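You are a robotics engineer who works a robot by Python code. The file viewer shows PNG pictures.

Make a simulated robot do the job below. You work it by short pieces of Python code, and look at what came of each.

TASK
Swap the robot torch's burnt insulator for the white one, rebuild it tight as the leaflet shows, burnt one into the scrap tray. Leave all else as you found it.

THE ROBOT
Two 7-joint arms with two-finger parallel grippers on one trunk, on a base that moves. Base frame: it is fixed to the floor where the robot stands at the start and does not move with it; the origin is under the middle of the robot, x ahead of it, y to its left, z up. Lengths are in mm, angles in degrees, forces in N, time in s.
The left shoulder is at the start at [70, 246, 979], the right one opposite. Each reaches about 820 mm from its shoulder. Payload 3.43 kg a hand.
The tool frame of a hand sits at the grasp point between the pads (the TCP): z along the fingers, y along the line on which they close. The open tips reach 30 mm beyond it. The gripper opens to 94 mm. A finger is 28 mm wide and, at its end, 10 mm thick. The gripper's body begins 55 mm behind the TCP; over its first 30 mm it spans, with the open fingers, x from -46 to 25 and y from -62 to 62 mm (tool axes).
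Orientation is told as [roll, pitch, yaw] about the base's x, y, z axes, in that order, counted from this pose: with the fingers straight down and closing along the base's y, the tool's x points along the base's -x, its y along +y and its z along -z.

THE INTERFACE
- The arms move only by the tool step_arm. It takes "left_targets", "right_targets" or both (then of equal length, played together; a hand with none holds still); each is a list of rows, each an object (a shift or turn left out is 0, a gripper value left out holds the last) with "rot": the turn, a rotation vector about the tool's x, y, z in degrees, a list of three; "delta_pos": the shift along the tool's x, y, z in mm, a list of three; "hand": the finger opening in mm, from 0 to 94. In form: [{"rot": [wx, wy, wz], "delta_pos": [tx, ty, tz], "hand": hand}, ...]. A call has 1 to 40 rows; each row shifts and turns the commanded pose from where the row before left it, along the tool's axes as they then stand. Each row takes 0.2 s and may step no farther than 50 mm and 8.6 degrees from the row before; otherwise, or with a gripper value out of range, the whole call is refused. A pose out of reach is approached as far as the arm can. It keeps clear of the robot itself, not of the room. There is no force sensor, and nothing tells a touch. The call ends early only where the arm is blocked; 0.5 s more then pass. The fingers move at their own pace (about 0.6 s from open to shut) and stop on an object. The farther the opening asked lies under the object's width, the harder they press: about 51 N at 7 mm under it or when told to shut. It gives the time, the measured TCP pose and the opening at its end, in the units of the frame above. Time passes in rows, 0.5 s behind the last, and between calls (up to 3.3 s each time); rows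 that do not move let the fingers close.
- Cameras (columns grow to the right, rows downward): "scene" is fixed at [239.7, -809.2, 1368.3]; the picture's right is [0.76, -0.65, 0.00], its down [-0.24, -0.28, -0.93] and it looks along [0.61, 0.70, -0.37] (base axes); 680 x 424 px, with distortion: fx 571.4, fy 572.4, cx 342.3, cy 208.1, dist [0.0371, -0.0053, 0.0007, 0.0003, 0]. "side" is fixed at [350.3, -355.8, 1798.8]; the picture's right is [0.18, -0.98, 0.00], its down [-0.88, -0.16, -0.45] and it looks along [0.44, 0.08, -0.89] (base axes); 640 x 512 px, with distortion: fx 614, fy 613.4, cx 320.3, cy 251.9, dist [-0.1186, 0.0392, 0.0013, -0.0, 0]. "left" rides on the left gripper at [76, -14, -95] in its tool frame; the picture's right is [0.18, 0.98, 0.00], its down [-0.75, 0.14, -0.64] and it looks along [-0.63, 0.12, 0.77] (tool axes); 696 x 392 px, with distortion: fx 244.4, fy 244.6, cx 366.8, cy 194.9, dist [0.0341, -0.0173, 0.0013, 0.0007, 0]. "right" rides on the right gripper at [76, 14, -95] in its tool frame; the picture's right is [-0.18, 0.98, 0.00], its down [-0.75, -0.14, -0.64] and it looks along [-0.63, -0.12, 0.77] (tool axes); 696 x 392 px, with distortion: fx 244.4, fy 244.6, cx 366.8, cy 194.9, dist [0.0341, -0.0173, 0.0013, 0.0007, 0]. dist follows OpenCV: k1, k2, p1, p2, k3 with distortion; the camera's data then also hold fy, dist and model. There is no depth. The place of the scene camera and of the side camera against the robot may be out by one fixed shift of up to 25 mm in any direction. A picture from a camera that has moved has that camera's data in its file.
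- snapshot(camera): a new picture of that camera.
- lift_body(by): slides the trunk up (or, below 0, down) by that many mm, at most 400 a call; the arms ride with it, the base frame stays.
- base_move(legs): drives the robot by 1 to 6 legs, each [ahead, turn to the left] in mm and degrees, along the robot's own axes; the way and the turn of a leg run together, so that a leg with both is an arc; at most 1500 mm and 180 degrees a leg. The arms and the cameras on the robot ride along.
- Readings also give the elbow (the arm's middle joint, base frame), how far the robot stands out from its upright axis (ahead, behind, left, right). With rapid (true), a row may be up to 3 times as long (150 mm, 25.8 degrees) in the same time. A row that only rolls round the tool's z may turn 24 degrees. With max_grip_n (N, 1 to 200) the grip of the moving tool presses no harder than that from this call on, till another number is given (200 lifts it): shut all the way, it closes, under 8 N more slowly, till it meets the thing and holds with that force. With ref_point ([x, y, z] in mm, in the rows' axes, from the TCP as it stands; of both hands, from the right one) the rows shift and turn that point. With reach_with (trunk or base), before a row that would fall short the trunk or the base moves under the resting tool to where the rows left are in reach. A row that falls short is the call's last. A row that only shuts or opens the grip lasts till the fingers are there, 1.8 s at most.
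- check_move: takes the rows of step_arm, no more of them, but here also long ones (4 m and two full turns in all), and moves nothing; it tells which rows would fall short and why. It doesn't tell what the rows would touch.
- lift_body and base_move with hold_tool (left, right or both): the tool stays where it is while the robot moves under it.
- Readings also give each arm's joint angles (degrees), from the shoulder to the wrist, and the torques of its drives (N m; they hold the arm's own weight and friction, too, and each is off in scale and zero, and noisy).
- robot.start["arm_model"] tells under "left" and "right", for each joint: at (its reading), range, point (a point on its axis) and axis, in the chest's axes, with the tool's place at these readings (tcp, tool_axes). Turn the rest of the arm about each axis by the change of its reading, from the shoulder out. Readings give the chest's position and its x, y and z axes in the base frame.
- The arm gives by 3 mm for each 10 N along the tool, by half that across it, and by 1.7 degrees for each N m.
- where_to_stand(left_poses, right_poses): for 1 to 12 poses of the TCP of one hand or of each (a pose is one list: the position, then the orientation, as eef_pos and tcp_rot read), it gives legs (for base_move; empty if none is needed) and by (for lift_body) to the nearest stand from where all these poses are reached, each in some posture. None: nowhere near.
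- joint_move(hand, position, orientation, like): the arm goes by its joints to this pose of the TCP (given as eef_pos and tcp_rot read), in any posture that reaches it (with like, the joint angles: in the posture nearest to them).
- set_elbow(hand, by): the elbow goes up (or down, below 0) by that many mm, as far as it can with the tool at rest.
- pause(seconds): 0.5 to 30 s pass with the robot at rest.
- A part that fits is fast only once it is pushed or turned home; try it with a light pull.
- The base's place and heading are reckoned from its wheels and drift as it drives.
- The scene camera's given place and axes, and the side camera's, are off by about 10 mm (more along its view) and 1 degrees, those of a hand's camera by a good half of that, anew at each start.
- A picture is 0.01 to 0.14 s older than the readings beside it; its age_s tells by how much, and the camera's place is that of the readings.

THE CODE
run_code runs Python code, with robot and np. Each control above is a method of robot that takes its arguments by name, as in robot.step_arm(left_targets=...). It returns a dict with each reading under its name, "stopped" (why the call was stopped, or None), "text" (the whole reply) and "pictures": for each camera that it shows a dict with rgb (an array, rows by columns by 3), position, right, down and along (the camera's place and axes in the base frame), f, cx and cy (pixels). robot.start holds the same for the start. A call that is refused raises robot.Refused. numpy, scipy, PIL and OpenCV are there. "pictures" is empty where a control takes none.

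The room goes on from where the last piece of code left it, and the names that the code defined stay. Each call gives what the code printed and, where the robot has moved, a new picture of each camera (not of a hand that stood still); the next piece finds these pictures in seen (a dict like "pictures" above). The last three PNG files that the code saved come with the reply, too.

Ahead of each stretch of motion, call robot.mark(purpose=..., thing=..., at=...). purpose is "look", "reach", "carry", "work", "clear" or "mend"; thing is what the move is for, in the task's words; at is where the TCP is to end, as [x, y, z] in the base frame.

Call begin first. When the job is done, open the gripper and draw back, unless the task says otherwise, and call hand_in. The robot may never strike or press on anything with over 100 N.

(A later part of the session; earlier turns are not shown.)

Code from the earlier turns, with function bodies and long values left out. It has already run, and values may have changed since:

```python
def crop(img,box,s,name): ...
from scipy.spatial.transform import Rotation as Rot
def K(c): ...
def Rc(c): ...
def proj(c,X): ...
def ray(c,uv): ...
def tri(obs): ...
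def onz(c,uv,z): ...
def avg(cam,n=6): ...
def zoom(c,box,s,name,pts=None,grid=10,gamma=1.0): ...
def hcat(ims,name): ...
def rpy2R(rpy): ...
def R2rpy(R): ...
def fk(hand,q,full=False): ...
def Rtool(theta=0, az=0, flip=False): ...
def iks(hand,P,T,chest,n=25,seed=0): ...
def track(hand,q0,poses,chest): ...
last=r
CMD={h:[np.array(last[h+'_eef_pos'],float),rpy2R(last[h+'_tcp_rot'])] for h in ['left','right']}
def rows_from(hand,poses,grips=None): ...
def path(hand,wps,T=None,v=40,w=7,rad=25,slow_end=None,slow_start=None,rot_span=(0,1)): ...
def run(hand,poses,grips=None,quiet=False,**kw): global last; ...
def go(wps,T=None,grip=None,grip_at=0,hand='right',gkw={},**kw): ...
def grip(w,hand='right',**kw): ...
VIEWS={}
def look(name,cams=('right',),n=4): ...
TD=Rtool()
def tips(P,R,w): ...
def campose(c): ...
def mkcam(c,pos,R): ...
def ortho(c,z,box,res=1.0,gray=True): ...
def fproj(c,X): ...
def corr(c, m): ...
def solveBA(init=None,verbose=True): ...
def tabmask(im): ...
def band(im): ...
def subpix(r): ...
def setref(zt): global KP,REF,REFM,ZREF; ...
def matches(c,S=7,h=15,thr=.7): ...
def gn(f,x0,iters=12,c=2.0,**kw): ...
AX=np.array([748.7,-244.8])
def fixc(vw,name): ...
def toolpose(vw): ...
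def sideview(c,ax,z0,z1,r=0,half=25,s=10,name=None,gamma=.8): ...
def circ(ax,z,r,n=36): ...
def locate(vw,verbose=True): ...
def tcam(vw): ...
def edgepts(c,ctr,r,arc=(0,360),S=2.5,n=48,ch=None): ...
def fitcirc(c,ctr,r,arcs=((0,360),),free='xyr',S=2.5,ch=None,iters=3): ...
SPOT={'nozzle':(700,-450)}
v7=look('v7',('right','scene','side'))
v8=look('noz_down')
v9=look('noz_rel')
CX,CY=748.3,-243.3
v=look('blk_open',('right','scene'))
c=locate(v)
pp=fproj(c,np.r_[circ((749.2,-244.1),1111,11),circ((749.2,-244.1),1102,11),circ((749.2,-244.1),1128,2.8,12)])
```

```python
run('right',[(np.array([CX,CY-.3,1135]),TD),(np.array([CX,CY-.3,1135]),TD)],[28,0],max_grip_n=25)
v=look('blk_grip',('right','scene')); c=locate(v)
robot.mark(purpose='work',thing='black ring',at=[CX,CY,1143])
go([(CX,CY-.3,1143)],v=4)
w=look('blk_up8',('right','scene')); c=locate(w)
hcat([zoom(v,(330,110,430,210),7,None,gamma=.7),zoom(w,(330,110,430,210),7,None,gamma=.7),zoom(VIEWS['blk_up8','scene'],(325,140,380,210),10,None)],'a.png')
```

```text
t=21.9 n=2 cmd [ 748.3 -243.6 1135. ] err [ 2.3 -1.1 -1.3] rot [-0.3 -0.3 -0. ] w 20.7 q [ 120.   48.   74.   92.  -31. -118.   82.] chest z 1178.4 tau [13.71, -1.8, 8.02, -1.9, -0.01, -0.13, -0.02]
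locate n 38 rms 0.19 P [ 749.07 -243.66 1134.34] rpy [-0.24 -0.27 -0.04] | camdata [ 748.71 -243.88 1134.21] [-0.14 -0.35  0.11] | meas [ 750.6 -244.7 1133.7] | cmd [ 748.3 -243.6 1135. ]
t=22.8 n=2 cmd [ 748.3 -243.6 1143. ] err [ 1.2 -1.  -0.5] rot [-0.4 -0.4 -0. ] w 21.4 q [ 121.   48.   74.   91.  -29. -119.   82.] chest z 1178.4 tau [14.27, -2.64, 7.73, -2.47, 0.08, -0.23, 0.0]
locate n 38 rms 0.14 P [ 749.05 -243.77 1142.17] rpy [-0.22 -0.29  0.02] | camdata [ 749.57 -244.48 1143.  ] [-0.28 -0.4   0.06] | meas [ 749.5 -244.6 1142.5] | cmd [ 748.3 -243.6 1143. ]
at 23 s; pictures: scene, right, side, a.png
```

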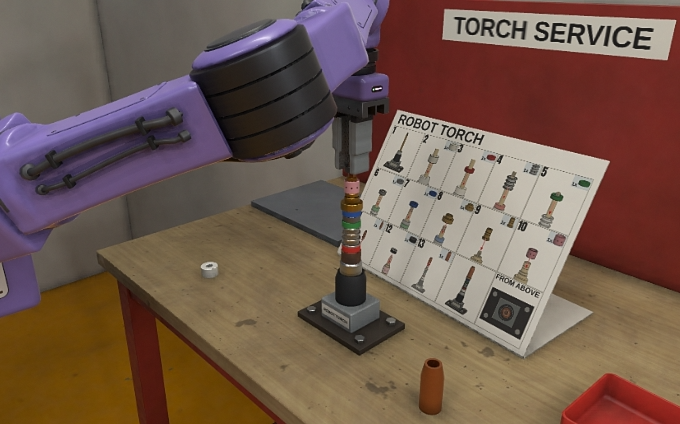

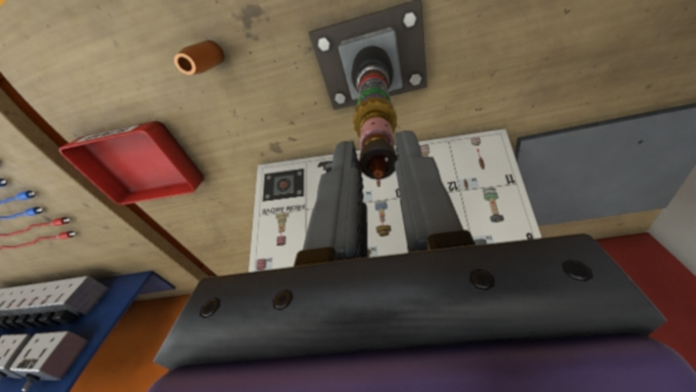

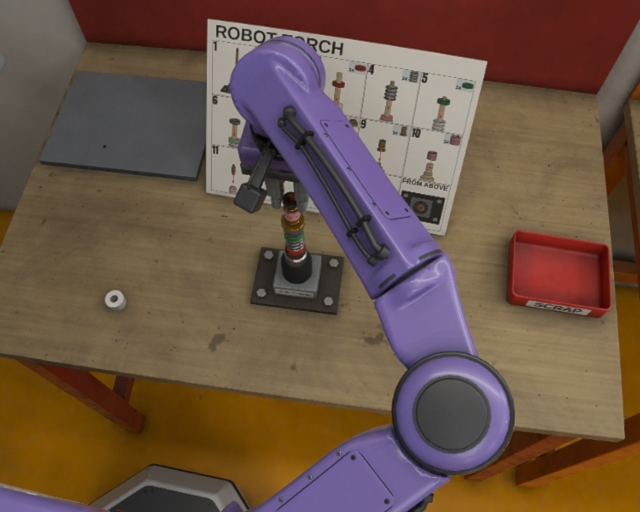

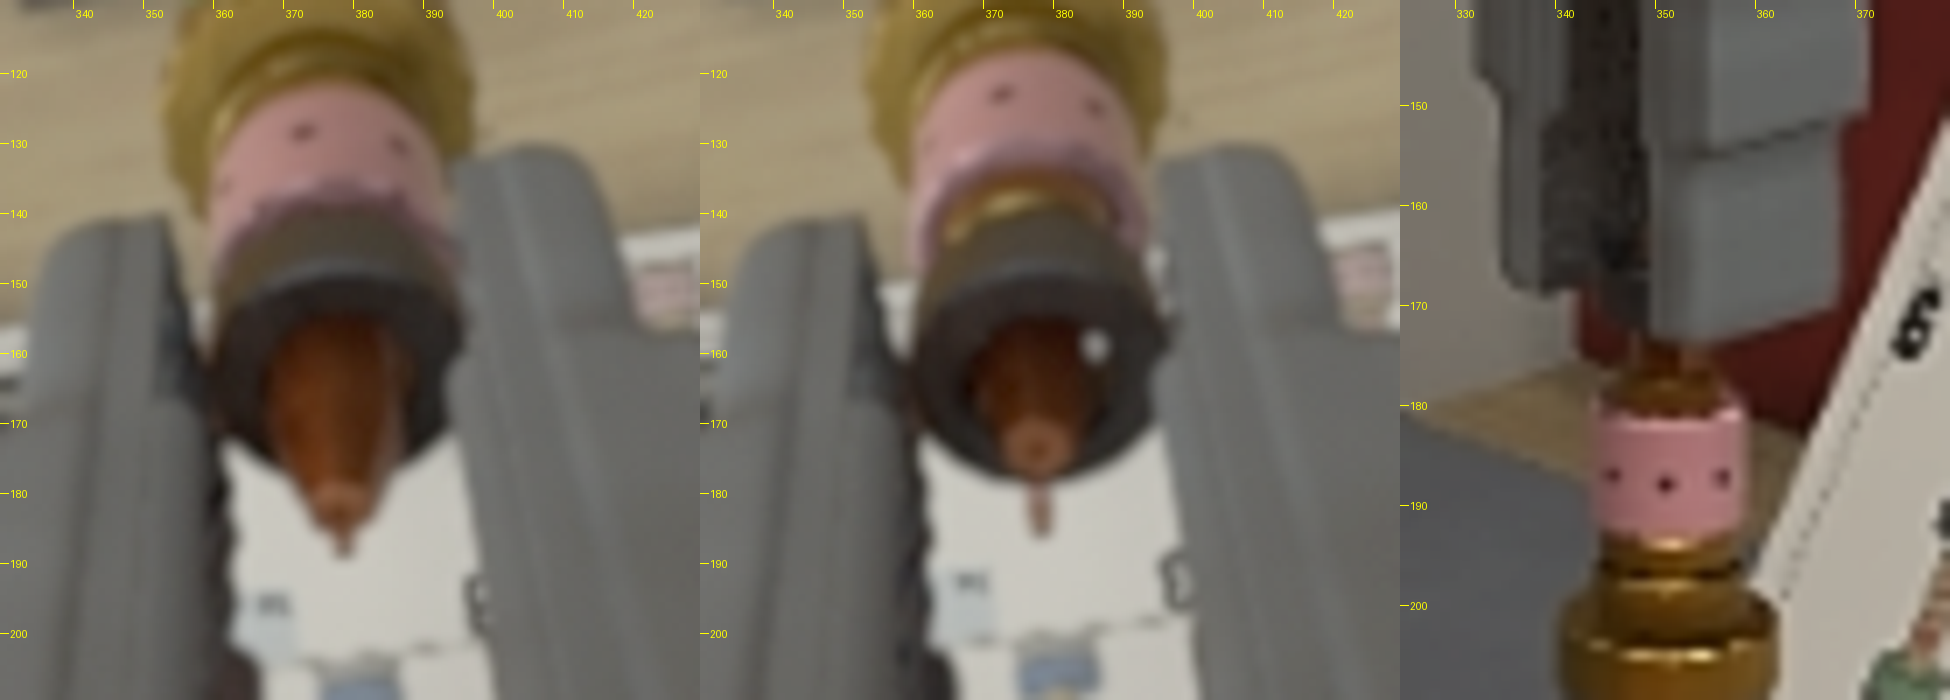

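```python
SPOT['black']=(640,-395,891.0)
robot.mark(purpose='carry',thing='black ring',at=list(SPOT['black']))
go([(CX,CY-.3,1180),(660,-360,1165),(640,-395,1000),SPOT['black']],rad=[16,70,60],slow_start=(20,12),slow_end=(12,7),v=45)
v=look('blk_down',('right','scene','side')); c=locate(v)
print(fitcirc(tcam(v),(0,0,-23.5),6.3)[:2],fitcirc(tcam(VIEWS['blk_up8','right']),(0,0,-23.5),10.7,arcs=((-60,60),),free='xy')[:2],fitcirc(tcam(v),(0,0,-23.5),10.7,arcs=((-60,60),),free='xy')[:2])
hcat([zoom(v,(330,110,430,210),8,None,gamma=.6),sideview(fixc(VIEWS['blk_down','scene'],'scene'),AX,1060,1140,0,s=10)],'a.png')
```

```text
t=26.2 n=15 cmd [ 640. -395.  891.] err [ 2.7 -2.5  0.9] rot [-0.3 -0.3 -0. ] w 20.6 q [112.  84.  51. 114. -70. -87.  56.] chest z 1177.5 tau [7.82, -3.53, 7.66, 0.45, -0.09, -0.09, -0.05]
locate n 6 rms 0.13 P [ 641.89 -398.01  891.48] rpy [-0.3  -0.3  -0.06] | camdata [ 641.71 -396.63  891.82] [-0.24 -0.42  0.04] | meas [ 642.7 -397.5  891.9] | cmd [ 640. -395.  891.]
(array([ -0.08,   0.21, -23.5 ,   5.81]), 0.3780122344844363) (array([ -0.47,   0.14, -23.5 ,  10.7 ]), 0.06707056016347757) (array([ -0.36,   0.1 , -23.5 ,  10.7 ]), 0.0741430425832812)
at 26 s; pictures: scene, right, side, a.png
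```

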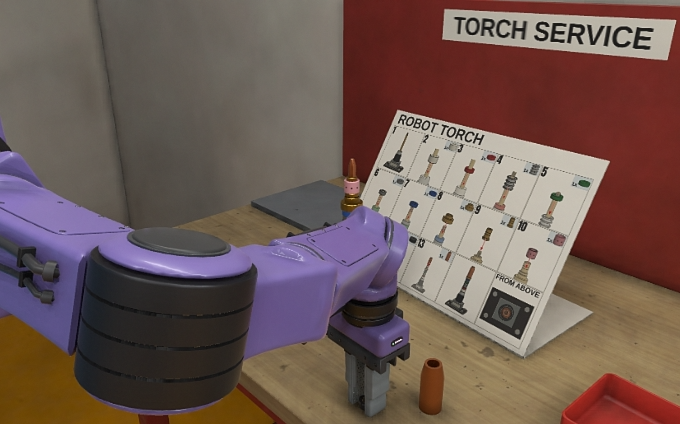

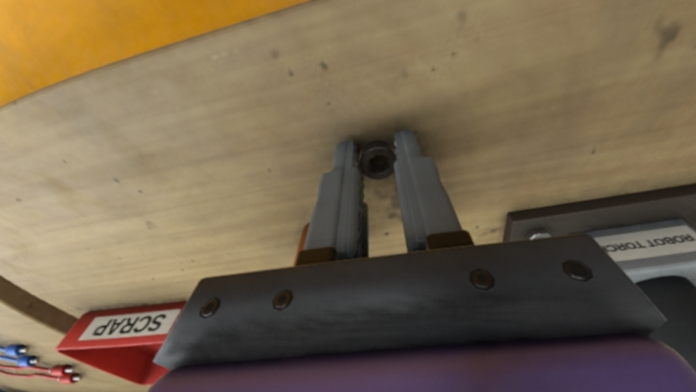

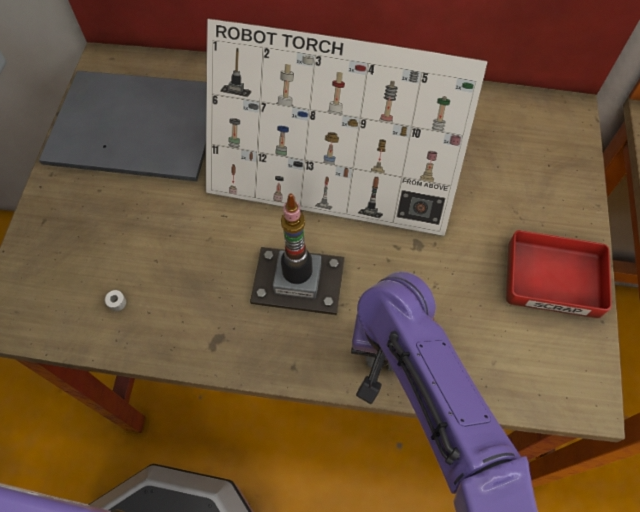

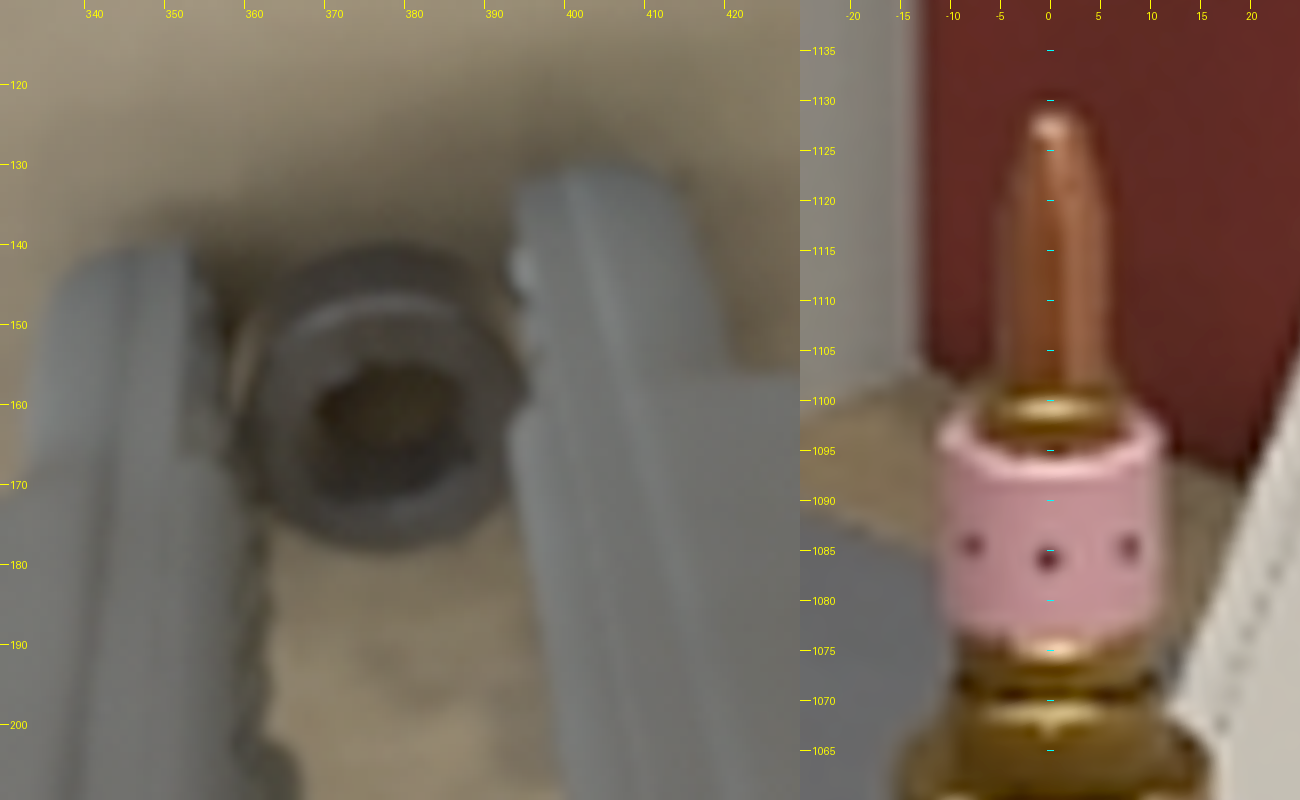

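```python
robot.mark(purpose='clear',thing='black ring',at=list(SPOT['black']))
grip(30)
v=look('blk_rel'); c=locate(v)
print(fitcirc(tcam(v),(0,0,-23.5),10.7,arcs=((-60,60),),free='xy')[:2])
robot.mark(purpose='reach',thing='contact tip',at=[CX,CY,1137.5])
go([(640,-395,1000),(670,-340,1182),(CX,CY-.3,1182),(CX,CY-.3,1137.5)],rad=[60,60,22],v=45,grip=24,grip_at=.5,slow_end=(20,14))
w=look('tip_open',('right','scene')); c=locate(w)
pp=fproj(tcam(w),np.r_[circ((0,0),1102.5-c['P'][2],5.5,24),circ((0,0),1128-c['P'][2],2.5,12),circ((0,0),1097.5-c['P'][2],11)])
hcat([zoom(v,(330,110,430,210),8,None,gamma=.6),zoom(w,(330,110,430,210),8,None,pp,gamma=.7)],'a.png')
```

```text
t=26.8 n=1 cmd [ 640. -395.  891.] err [ 2.8 -2.7  0.7] rot [-0.4 -0.4  0.1] w 29.8 q [112.  84.  51. 114. -70. -87.  56.] chest z 1177.5 tau [8.11, -4.22, 7.9, 0.61, 0.0, -0.14, -0.01]
locate n 6 rms 0.17 P [ 641.91 -398.19  890.95] rpy [-0.3  -0.32 -0.08] | camdata [ 641.71 -396.82  891.62] [-0.22 -0.42  0.04] | meas [ 642.8 -397.7  891.7] | cmd [ 640. -395.  891.]
(array([ -0.3 ,   0.33, -23.5 ,  10.7 ]), 0.07129720623954938)
t=30.3 n=14 cmd [ 748.3 -243.6 1137.5] err [ 0.6 -1.6  1.4] rot [-0.3 -0.4 -0.2] w 24.5 q [ 121.   48.   74.   92.  -30. -118.   82.] chest z 1180.2 tau [13.27, -1.79, 7.97, -1.97, -0.07, -0.07, -0.04]
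locate n 38 rms 0.15 P [ 748.35 -243.84 1137.87] rpy [-0.13 -0.35 -0.16] | camdata [ 748.28 -244.32 1136.5 ] [-0.17 -0.42 -0.02] | meas [ 748.9 -245.2 1138.9] | cmd [ 748.3 -243.6 1137.5]
at 30 s; pictures: scene, right, side, a.png
```

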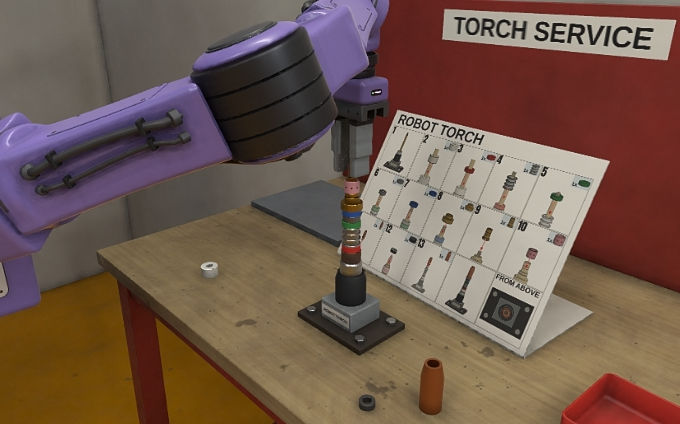

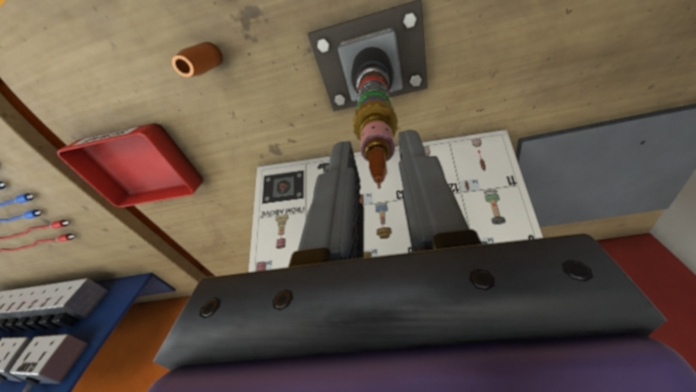

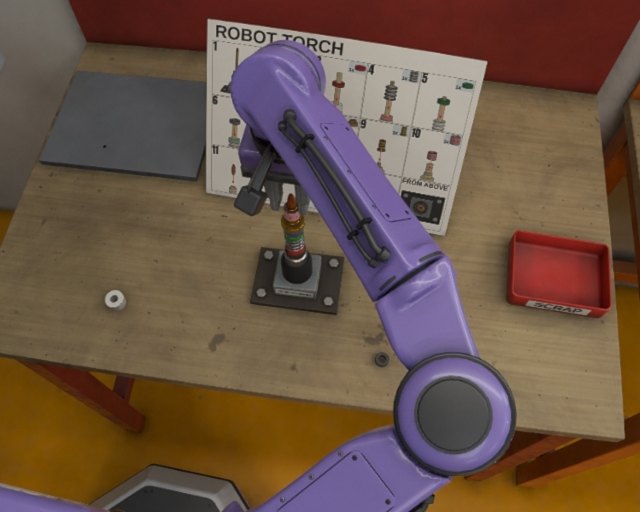

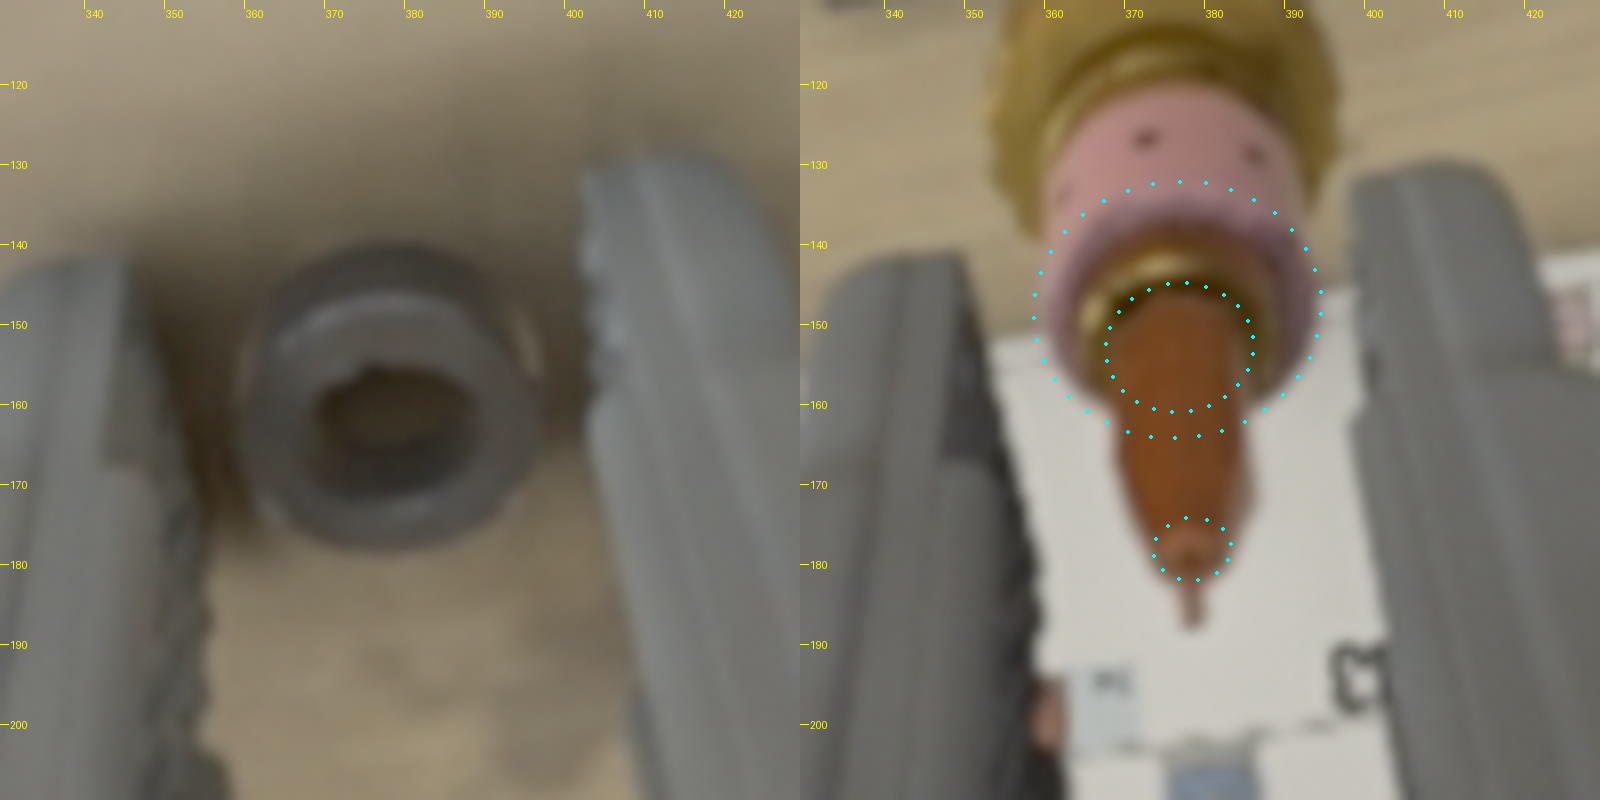

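```python
run('right',[(np.array([CX,CY-.3,1136.5]),TD),(np.array([CX,CY-.3,1136.5]),TD)],[16,0],max_grip_n=50)
v=look('tip_grip',('right','scene')); c=locate(v)
robot.mark(purpose='work',thing='contact tip',at=[CX,CY,1146])
go([(CX,CY-.3,1146)],v=3)
w=look('tip_up1',('right','scene')); c=locate(w)
hcat([zoom(v,(330,110,430,210),7,None,gamma=.7),zoom(w,(330,110,430,210),7,None,gamma=.7),zoom(VIEWS['tip_up1','scene'],(325,140,380,210),10,None)],'a.png')
```

```text
t=30.9 n=2 cmd [ 748.3 -243.6 1136.5] err [ 0.7 -1.8  1.9] rot [-0.2 -0.5 -0.2] w 8.8 q [ 121.   48.   74.   92.  -30. -118.   82.] chest z 1180.2 tau [12.27, -2.27, 7.07, -2.03, 0.04, -0.1, -0.06]
locate n 38 rms 0.16 P [ 748.33 -244.24 1137.18] rpy [-0.07 -0.42 -0.18] | camdata [ 748.37 -244.53 1136.05] [-0.11 -0.47 -0.04] | meas [ 749.  -245.4 1138.4] | cmd [ 748.3 -243.6 1136.5]
t=32.0 n=4 cmd [ 748.3 -243.6 1146. ] err [ 1.  -1.9 -7.5] rot [-0.1 -0.2 -0.3] w 8.8 q [ 121.   48.   73.   92.  -30. -118.   82.] chest z 1179.0 tau [21.85, -2.1, 13.28, -5.33, -0.65, -0.56, -0.11]
locate n 39 rms 0.18 P [ 748.79 -244.38 1137.24] rpy [ 0.12 -0.04 -0.29] | camdata [ 748.37 -244.87 1136.33] [ 0.25 -0.07 -0.21] | meas [ 749.3 -245.5 1138.5] | cmd [ 748.3 -243.6 1146. ]
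at 32 s; pictures: scene, right, side, a.png
```

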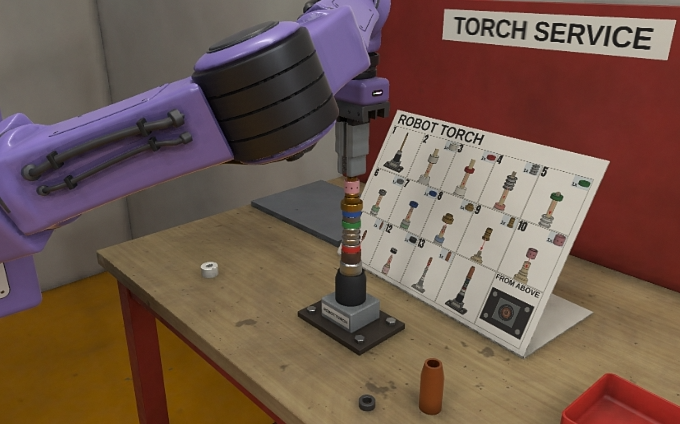

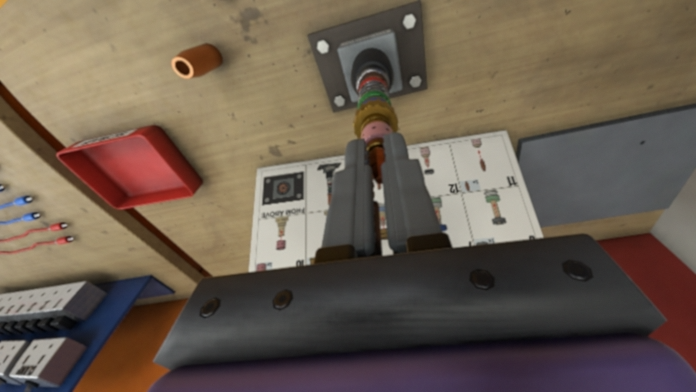

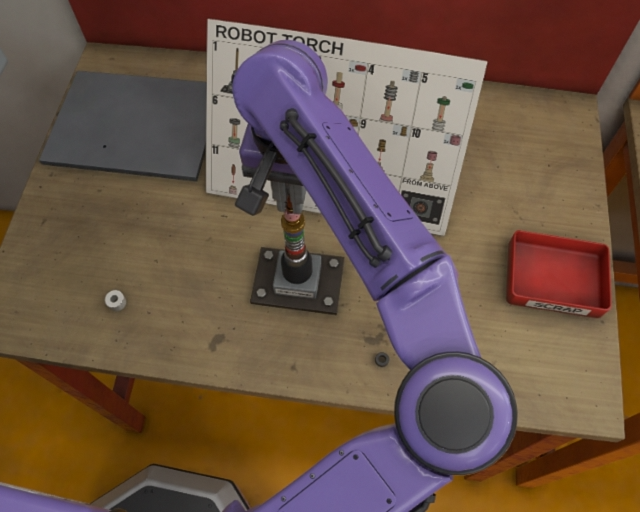

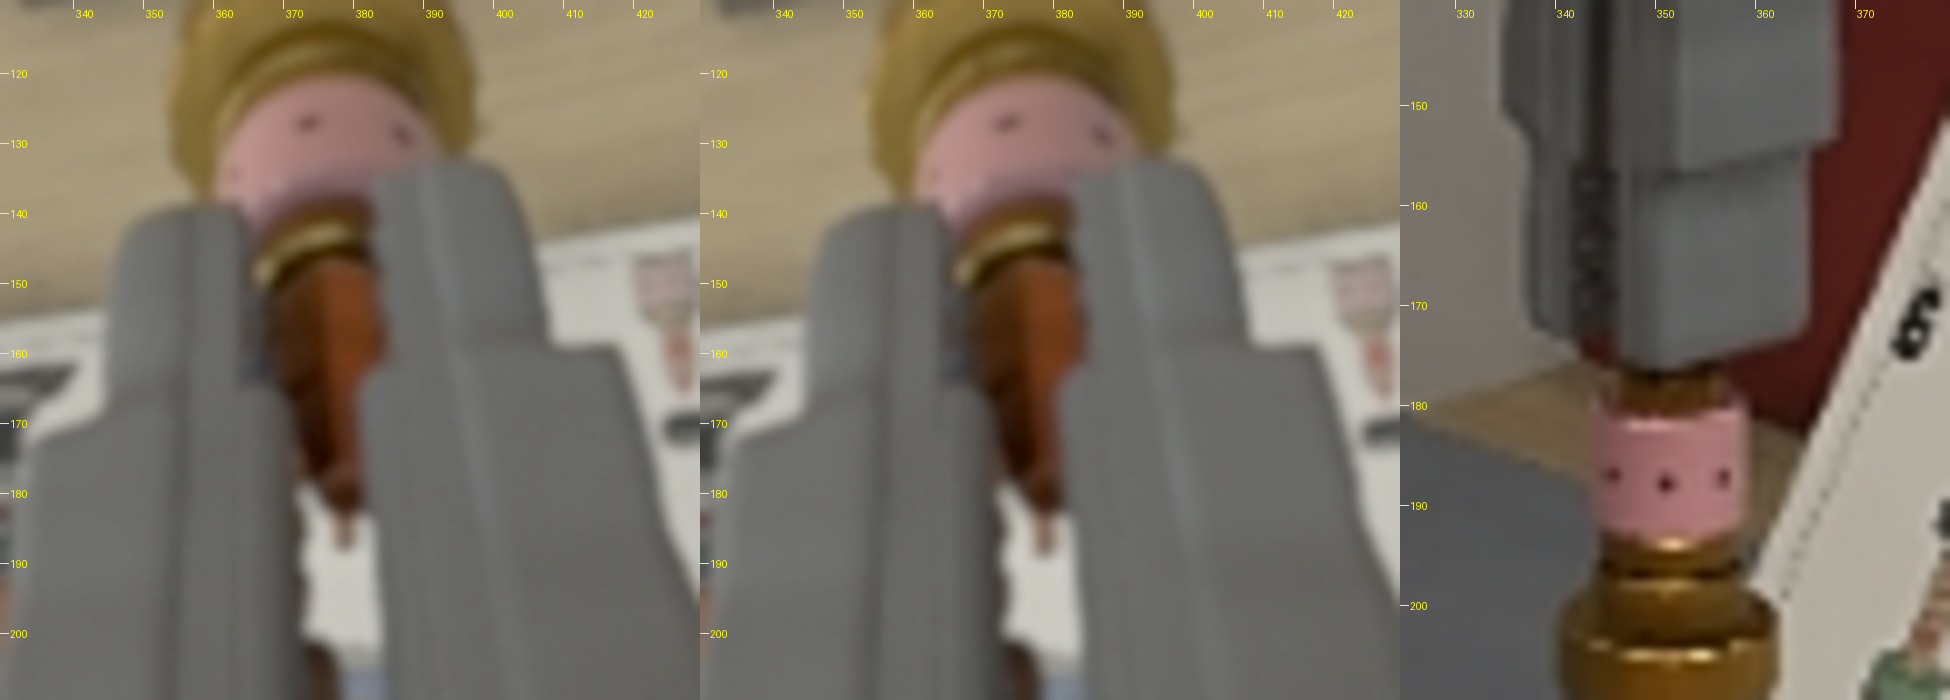

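```python
def Ryaw(a): return Rot.from_euler('z',a,degrees=True).as_matrix()@TD
def curyaw(): 
    return YAW[0]
YAW=[0.]
def turn(a1,p1=None,step=20,grips=None,pre=None,**kw):
    a0=YAW[0]; p0=CMD['right'][0] if pre is None else np.array(pre[-1][0],float); p1=p0 if p1 is None else np.array(p1,float)
    n=max(1,int(np.ceil(abs(a1-a0)/step))); ps=[(p0+(p1-p0)*t,Ryaw(a0+(a1-a0)*t)) for t in np.linspace(0,1,n+1)[1:]]
    r=run('right',(pre or [])+ps,grips,**kw); YAW[0]=a1; return r
robot.mark(purpose='work',thing='contact tip',at=[CX,CY,1138])
try:
    turn(90,step=15,pre=[(np.array([CX,CY-.3,1141.]),TD),(np.array([CX,CY-.3,1138.]),TD)])
except robot.Refused as e: print(e)
w=look('tip_t90',('right','scene')); c=locate(w)
hcat([zoom(w,(330,90,430,210),7,None,gamma=.7),zoom(VIEWS['tip_t90','scene'],(325,140,380,220),10,None)],'a.png')
```

```text
t=34.3 n=8 cmd [ 748.3 -243.6 1138. ] err [ 2.7 -3.4 -0.1] rot [-0.4 -0.1  0.1] w 8.8 q [ 104.   49.   95.   92.  -31. -134.    4.] chest z 1181.2 tau [13.71, -2.79, 8.71, 0.19, 0.61, 0.27, -0.03]
locate n 14 rms 0.1 P [ 749.16 -245.15 1137.69] rpy [ 0.04  0.38 89.88] | camdata [ 749.   -246.74 1137.26] [ 0.01  0.41 90.14] | meas [ 751.  -247.  1137.9] | cmd [ 748.3 -243.6 1138. ]
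at 34 s; pictures: scene, right, side, a.png
```

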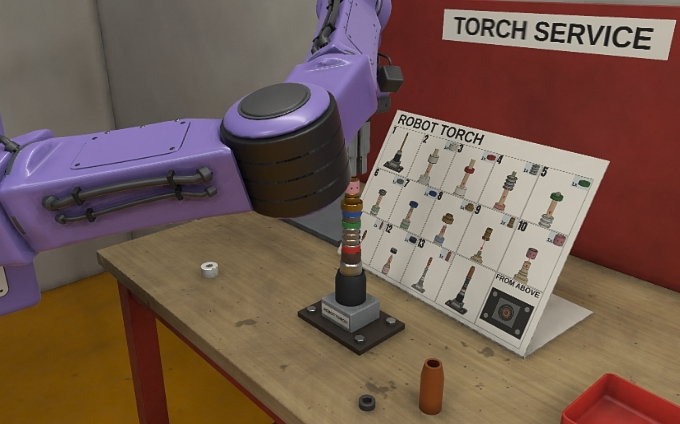

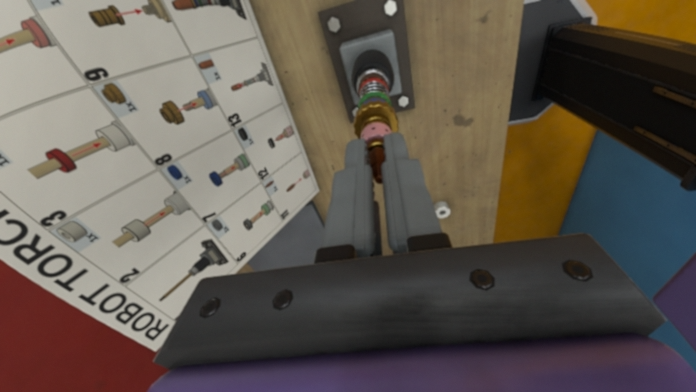

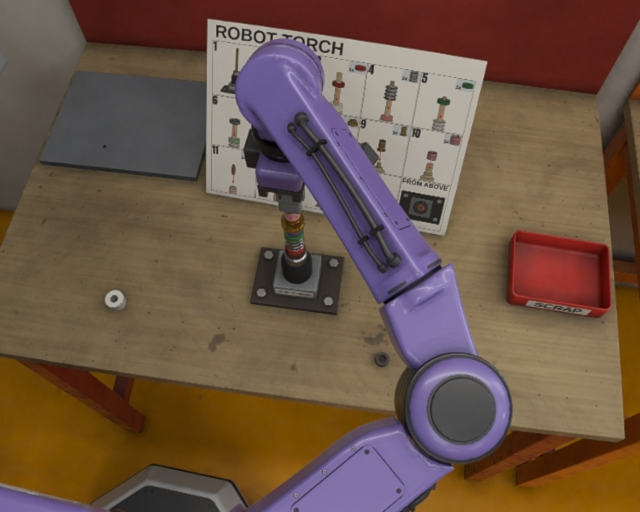

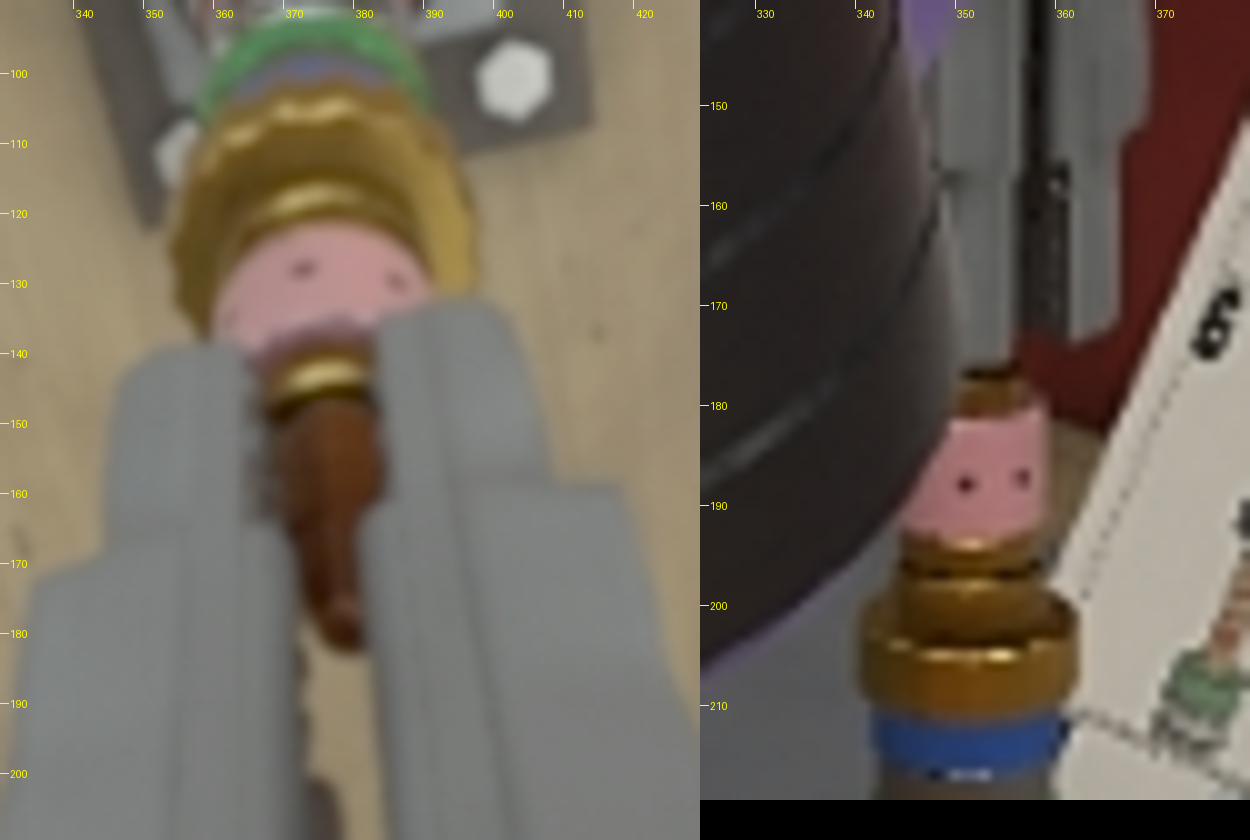

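```python
zoom(VIEWS['tip_t90','right'],(0,0,330,330),4,'b.png',grid=0)
print(last['text'])
robot.mark(purpose='work',thing='contact tip',at=[CX,CY,1140])
turn(230,p1=(CX,CY-.3,1140),step=20)
w=look('tip_t230',('right','scene')); c=locate(w)
hcat([zoom(w,(330,90,430,210),7,None,gamma=.7),zoom(VIEWS['tip_t230','scene'],(325,140,380,220),10,None)],'a.png')
print(last['text'])
```

```text
time_s: 34.3
left_eef_pos: [705.7, 78.1, 1379.6]
left_tcp_rot: [-0.1, 0.1, 0.0]
left_grip_width: 93.9
left_joint angles: [156.5, -1.4, 34.6, 50.9, 40.5, -138.9, 81.9]
left_joint torques: [6.62, 3.12, 1.33, -7.47, -0.02, -0.22, -0.03]
left_elbow: [428.4, 219.1, 1435.4]
right_eef_pos: [751.0, -247.0, 1137.9]
right_tcp_rot: [-0.1, 0.4, 90.1]
right_grip_width: 8.8
right_joint angles: [103.9, 49.1, 95.3, 91.6, -31.2, -133.6, 3.5]
right_joint torques: [13.71, -2.79, 8.71, 0.19, 0.61, 0.27, -0.03]
right_elbow: [500.8, -448.6, 1236.6]
right joints allow a turn about the tool's z of: [250.0, -200.0]
trunk travel left (down, up): [-759.0, 81.0]
robot x, y, heading: [222.6, -1.2, -0.2]
stands out: [579.0, 272.0, 309.0, 516.0]
chest position: [224.6, -1.9, 1181.2]
chest axes: [[1.0, 0.0005, -0.0004], [-0.0005, 1.0, 0.0008], [0.0004, -0.0008, 1.0]]
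t=36.4 n=7 cmd [ 748.3 -243.6 1140. ] err [ 3.4 -1.  -1.8] rot [-0.18 -0.37  0.1 ] w 8.8 q [  95.   48.  107.   92.  -29. -143. -129.] chest z 1178.9 tau [15.9, 1.35, 9.48, 0.44, -0.09, -0.46, -0.04]
locate n 33 rms 0.11 P [ 749.56 -244.41 1137.93] rpy [   0.43    0.2  -130.07] | camdata [ 750.57 -244.46 1138.16] [   0.5     0.32 -129.8 ] | meas [ 751.7 -244.6 1138.2] | cmd [ 748.3 -243.6 1140. ]
time_s: 36.4
left_eef_pos: [706.3, 79.8, 1378.8]
left_tcp_rot: [-0.1, 0.2, 0.0]
left_grip_width: 93.9
left_joint angles: [156.4, -1.5, 34.7, 50.3, 41.0, -139.6, 82.3]
left_joint torques: [6.17, 2.42, 1.57, -8.23, 0.05, -0.29, -0.08]
left_elbow: [432.1, 219.0, 1433.3]
right_eef_pos: [751.7, -244.6, 1138.2]
right_tcp_rot: [0.4, 0.1, -129.9]
right_grip_width: 8.8
right_joint angles: [95.3, 48.1, 107.1, 91.7, -29.4, -143.4, -128.7]
right_joint torques: [15.9, 1.35, 9.48, 0.44, -0.09, -0.46, -0.04]
right_elbow: [508.5, -442.1, 1208.6]
right joints allow a turn about the tool's z of: [360.0, -60.0]
trunk travel left (down, up): [-759.0, 81.0]
robot x, y, heading: [222.6, -1.2, -0.2]
stands out: [613.0, 272.0, 310.0, 517.0]
chest position: [226.5, -2.1, 1178.9]
chest axes: [[1.0, 0.0007, -0.0016], [-0.0007, 1.0, -0.0001], [0.0016, 0.0001, 1.0]]
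at 36 s; pictures: scene, right, side, b.png, a.png
```

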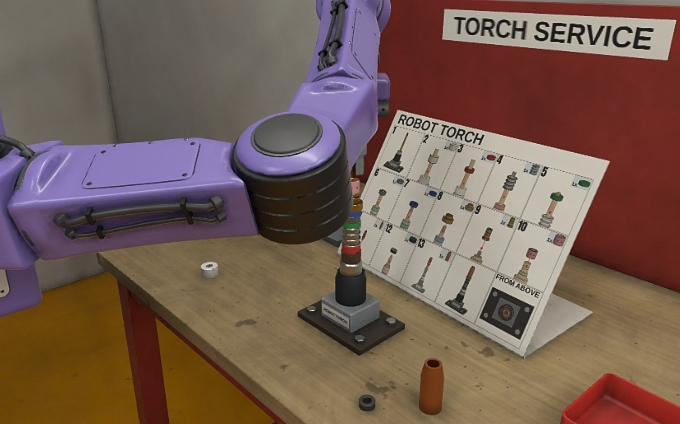

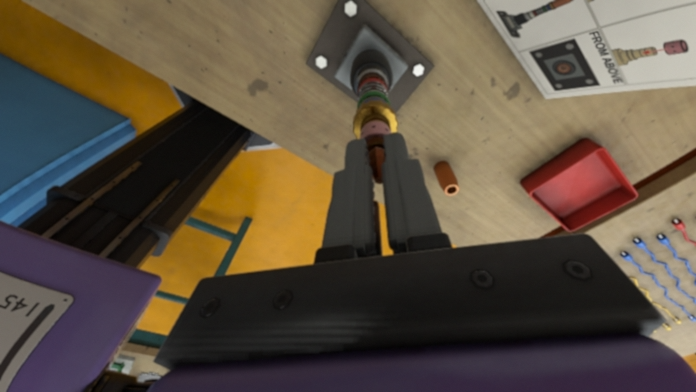

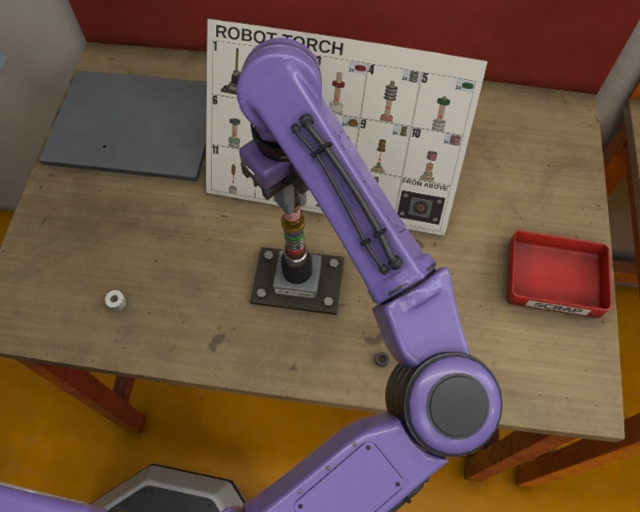

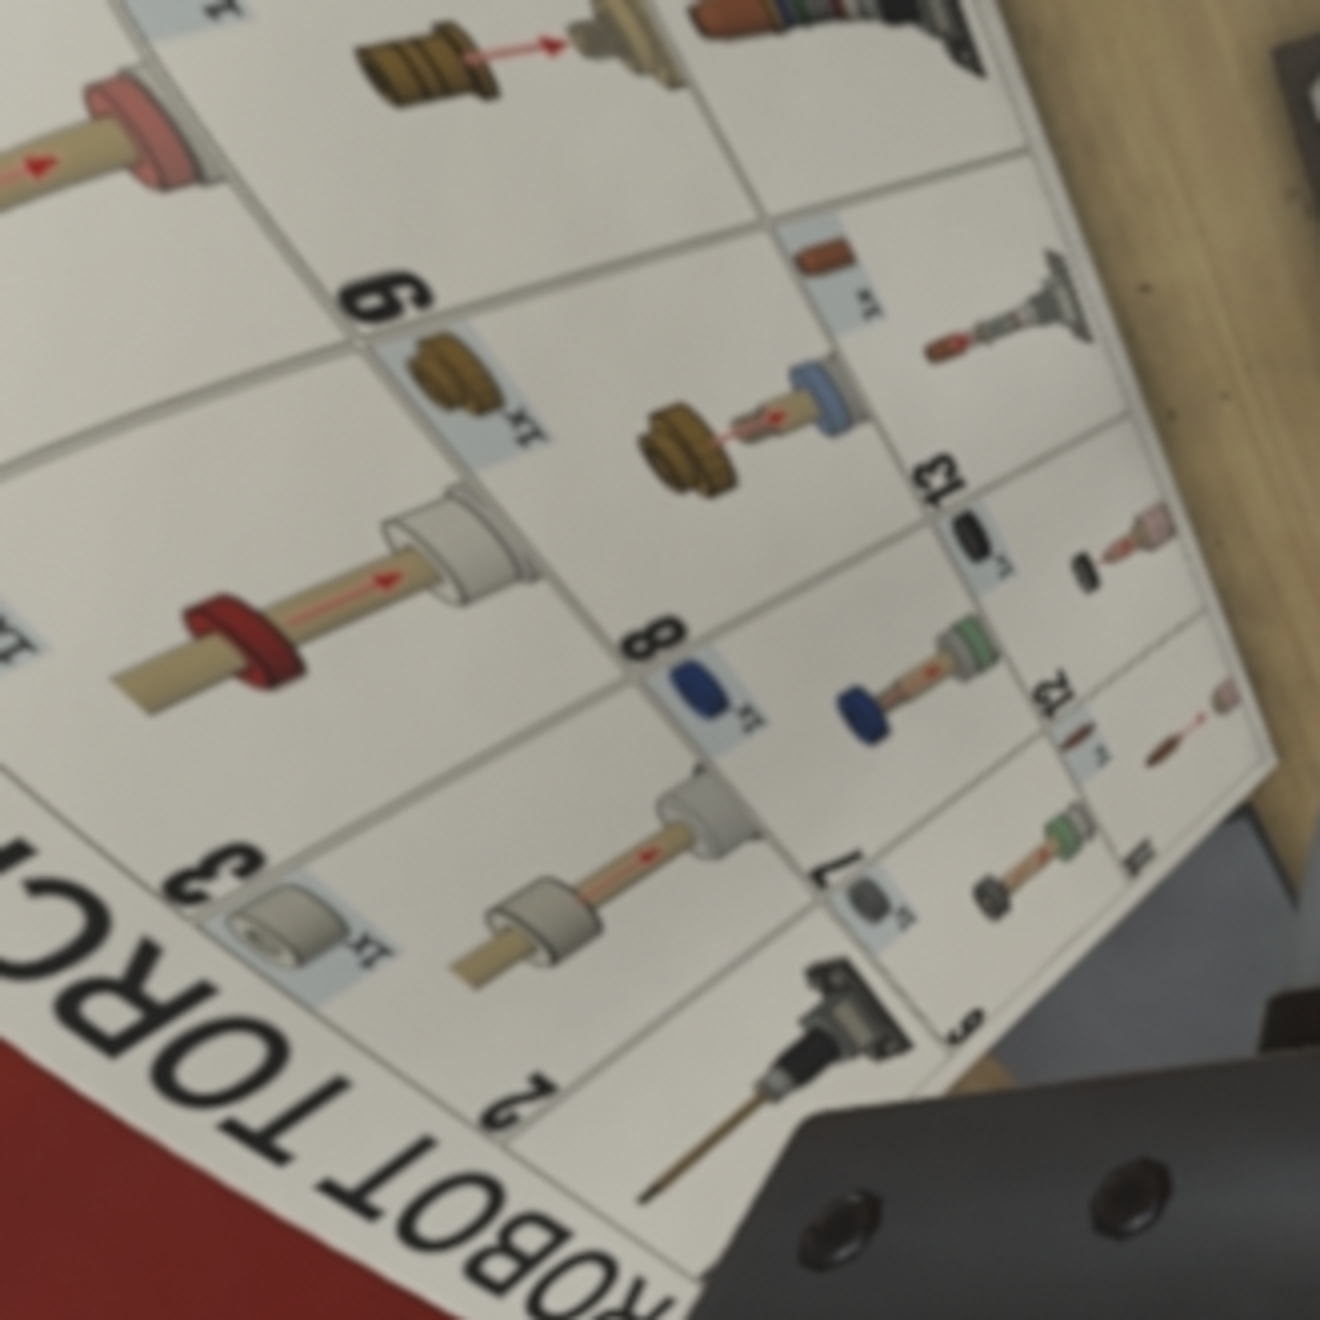

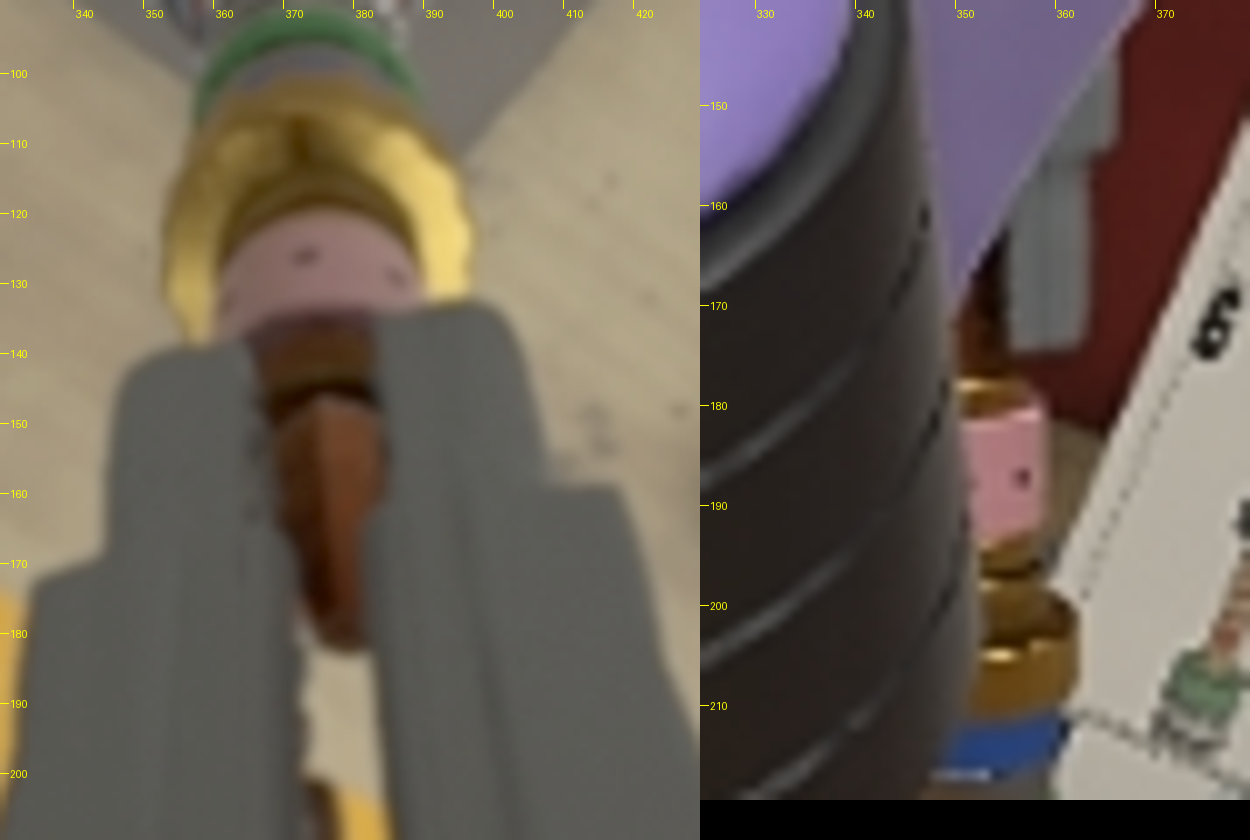

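```python
robot.mark(purpose='work',thing='contact tip',at=[CX,CY,1141])
turn(260,p1=(CX,CY-.3,1141),step=20)
w=look('tip_t260'); c=locate(w)
TURNS={'tip':260}
print(robot.check_move(right_targets=[{'rot':[0,0,20]}]*18)['text'])
```

```text
t=37.4 n=2 cmd [ 748.3 -243.6 1141. ] err [ 3.  -0.7 -2.6] rot [ 0.08 -0.12 -0.2 ] w 8.8 q [  94.   47.  110.   91.  -28. -146. -156.] chest z 1177.3 tau [17.53, 0.34, 10.77, -0.21, -0.09, -0.5, -0.05]
locate n 15 rms 0.08 P [ 750.17 -244.04 1138.02] rpy [   0.24   -0.07 -100.23] | camdata [ 751.18 -244.28 1138.54] [  0.3   -0.09 -99.91] | meas [ 751.3 -244.3 1138.4] | cmd [ 748.3 -243.6 1141. ]
every row is in reach
at 37 s; pictures: scene, right, side
```

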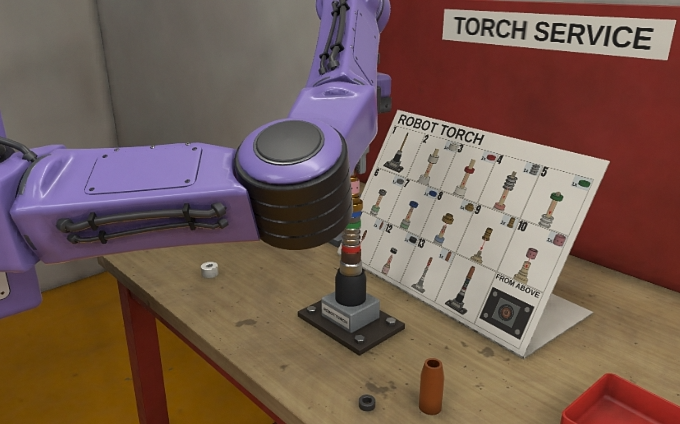

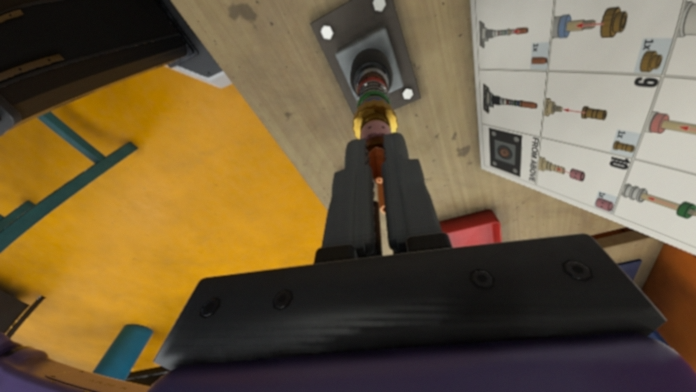

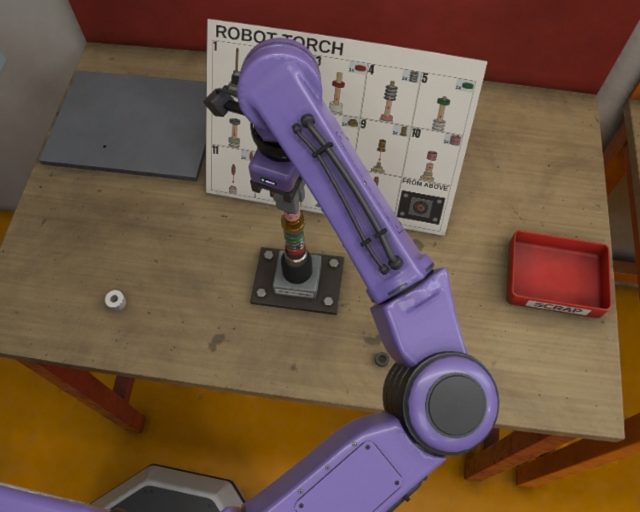

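```python
def rewind(a1,z,wopen,xy=None,step=24):
    xy=CMD['right'][0][:2] if xy is None else xy
    p=np.array([xy[0],xy[1],z]); run('right',[(p,Ryaw(YAW[0]))]*2,[wopen,None],quiet=True)
    return turn(a1,step=step-.1)
robot.mark(purpose='work',thing='contact tip',at=[CX,CY,1137.5])
rewind(-100,1137.5,19)
w=look('tip_rw1',('right','scene')); c=locate(w)
hcat([zoom(w,(330,90,430,210),7,None,gamma=.7),zoom(VIEWS['tip_rw1','scene'],(325,140,380,220),10,None)],'a.png')
```

```text
t=42.0 n=16 cmd [ 748.3 -243.6 1137.5] err [ 1.1 -0.5  0.8] rot [-0.46 -0.32  0.  ] w 18.7 q [152.  25.  24.  92.  -9. -87. 149.] chest z 1179.4 tau [12.39, -2.58, 4.16, -5.96, 0.08, -0.09, 0.02]
locate n 14 rms 0.11 P [ 748.24 -244.61 1138.75] rpy [  0.45  -0.36 -99.81] | camdata [ 749.04 -244.78 1139.3 ] [  0.61  -0.41 -99.96] | meas [ 749.4 -244.1 1138.3] | cmd [ 748.3 -243.6 1137.5]
at 42 s; pictures: scene, right, side, a.png
```

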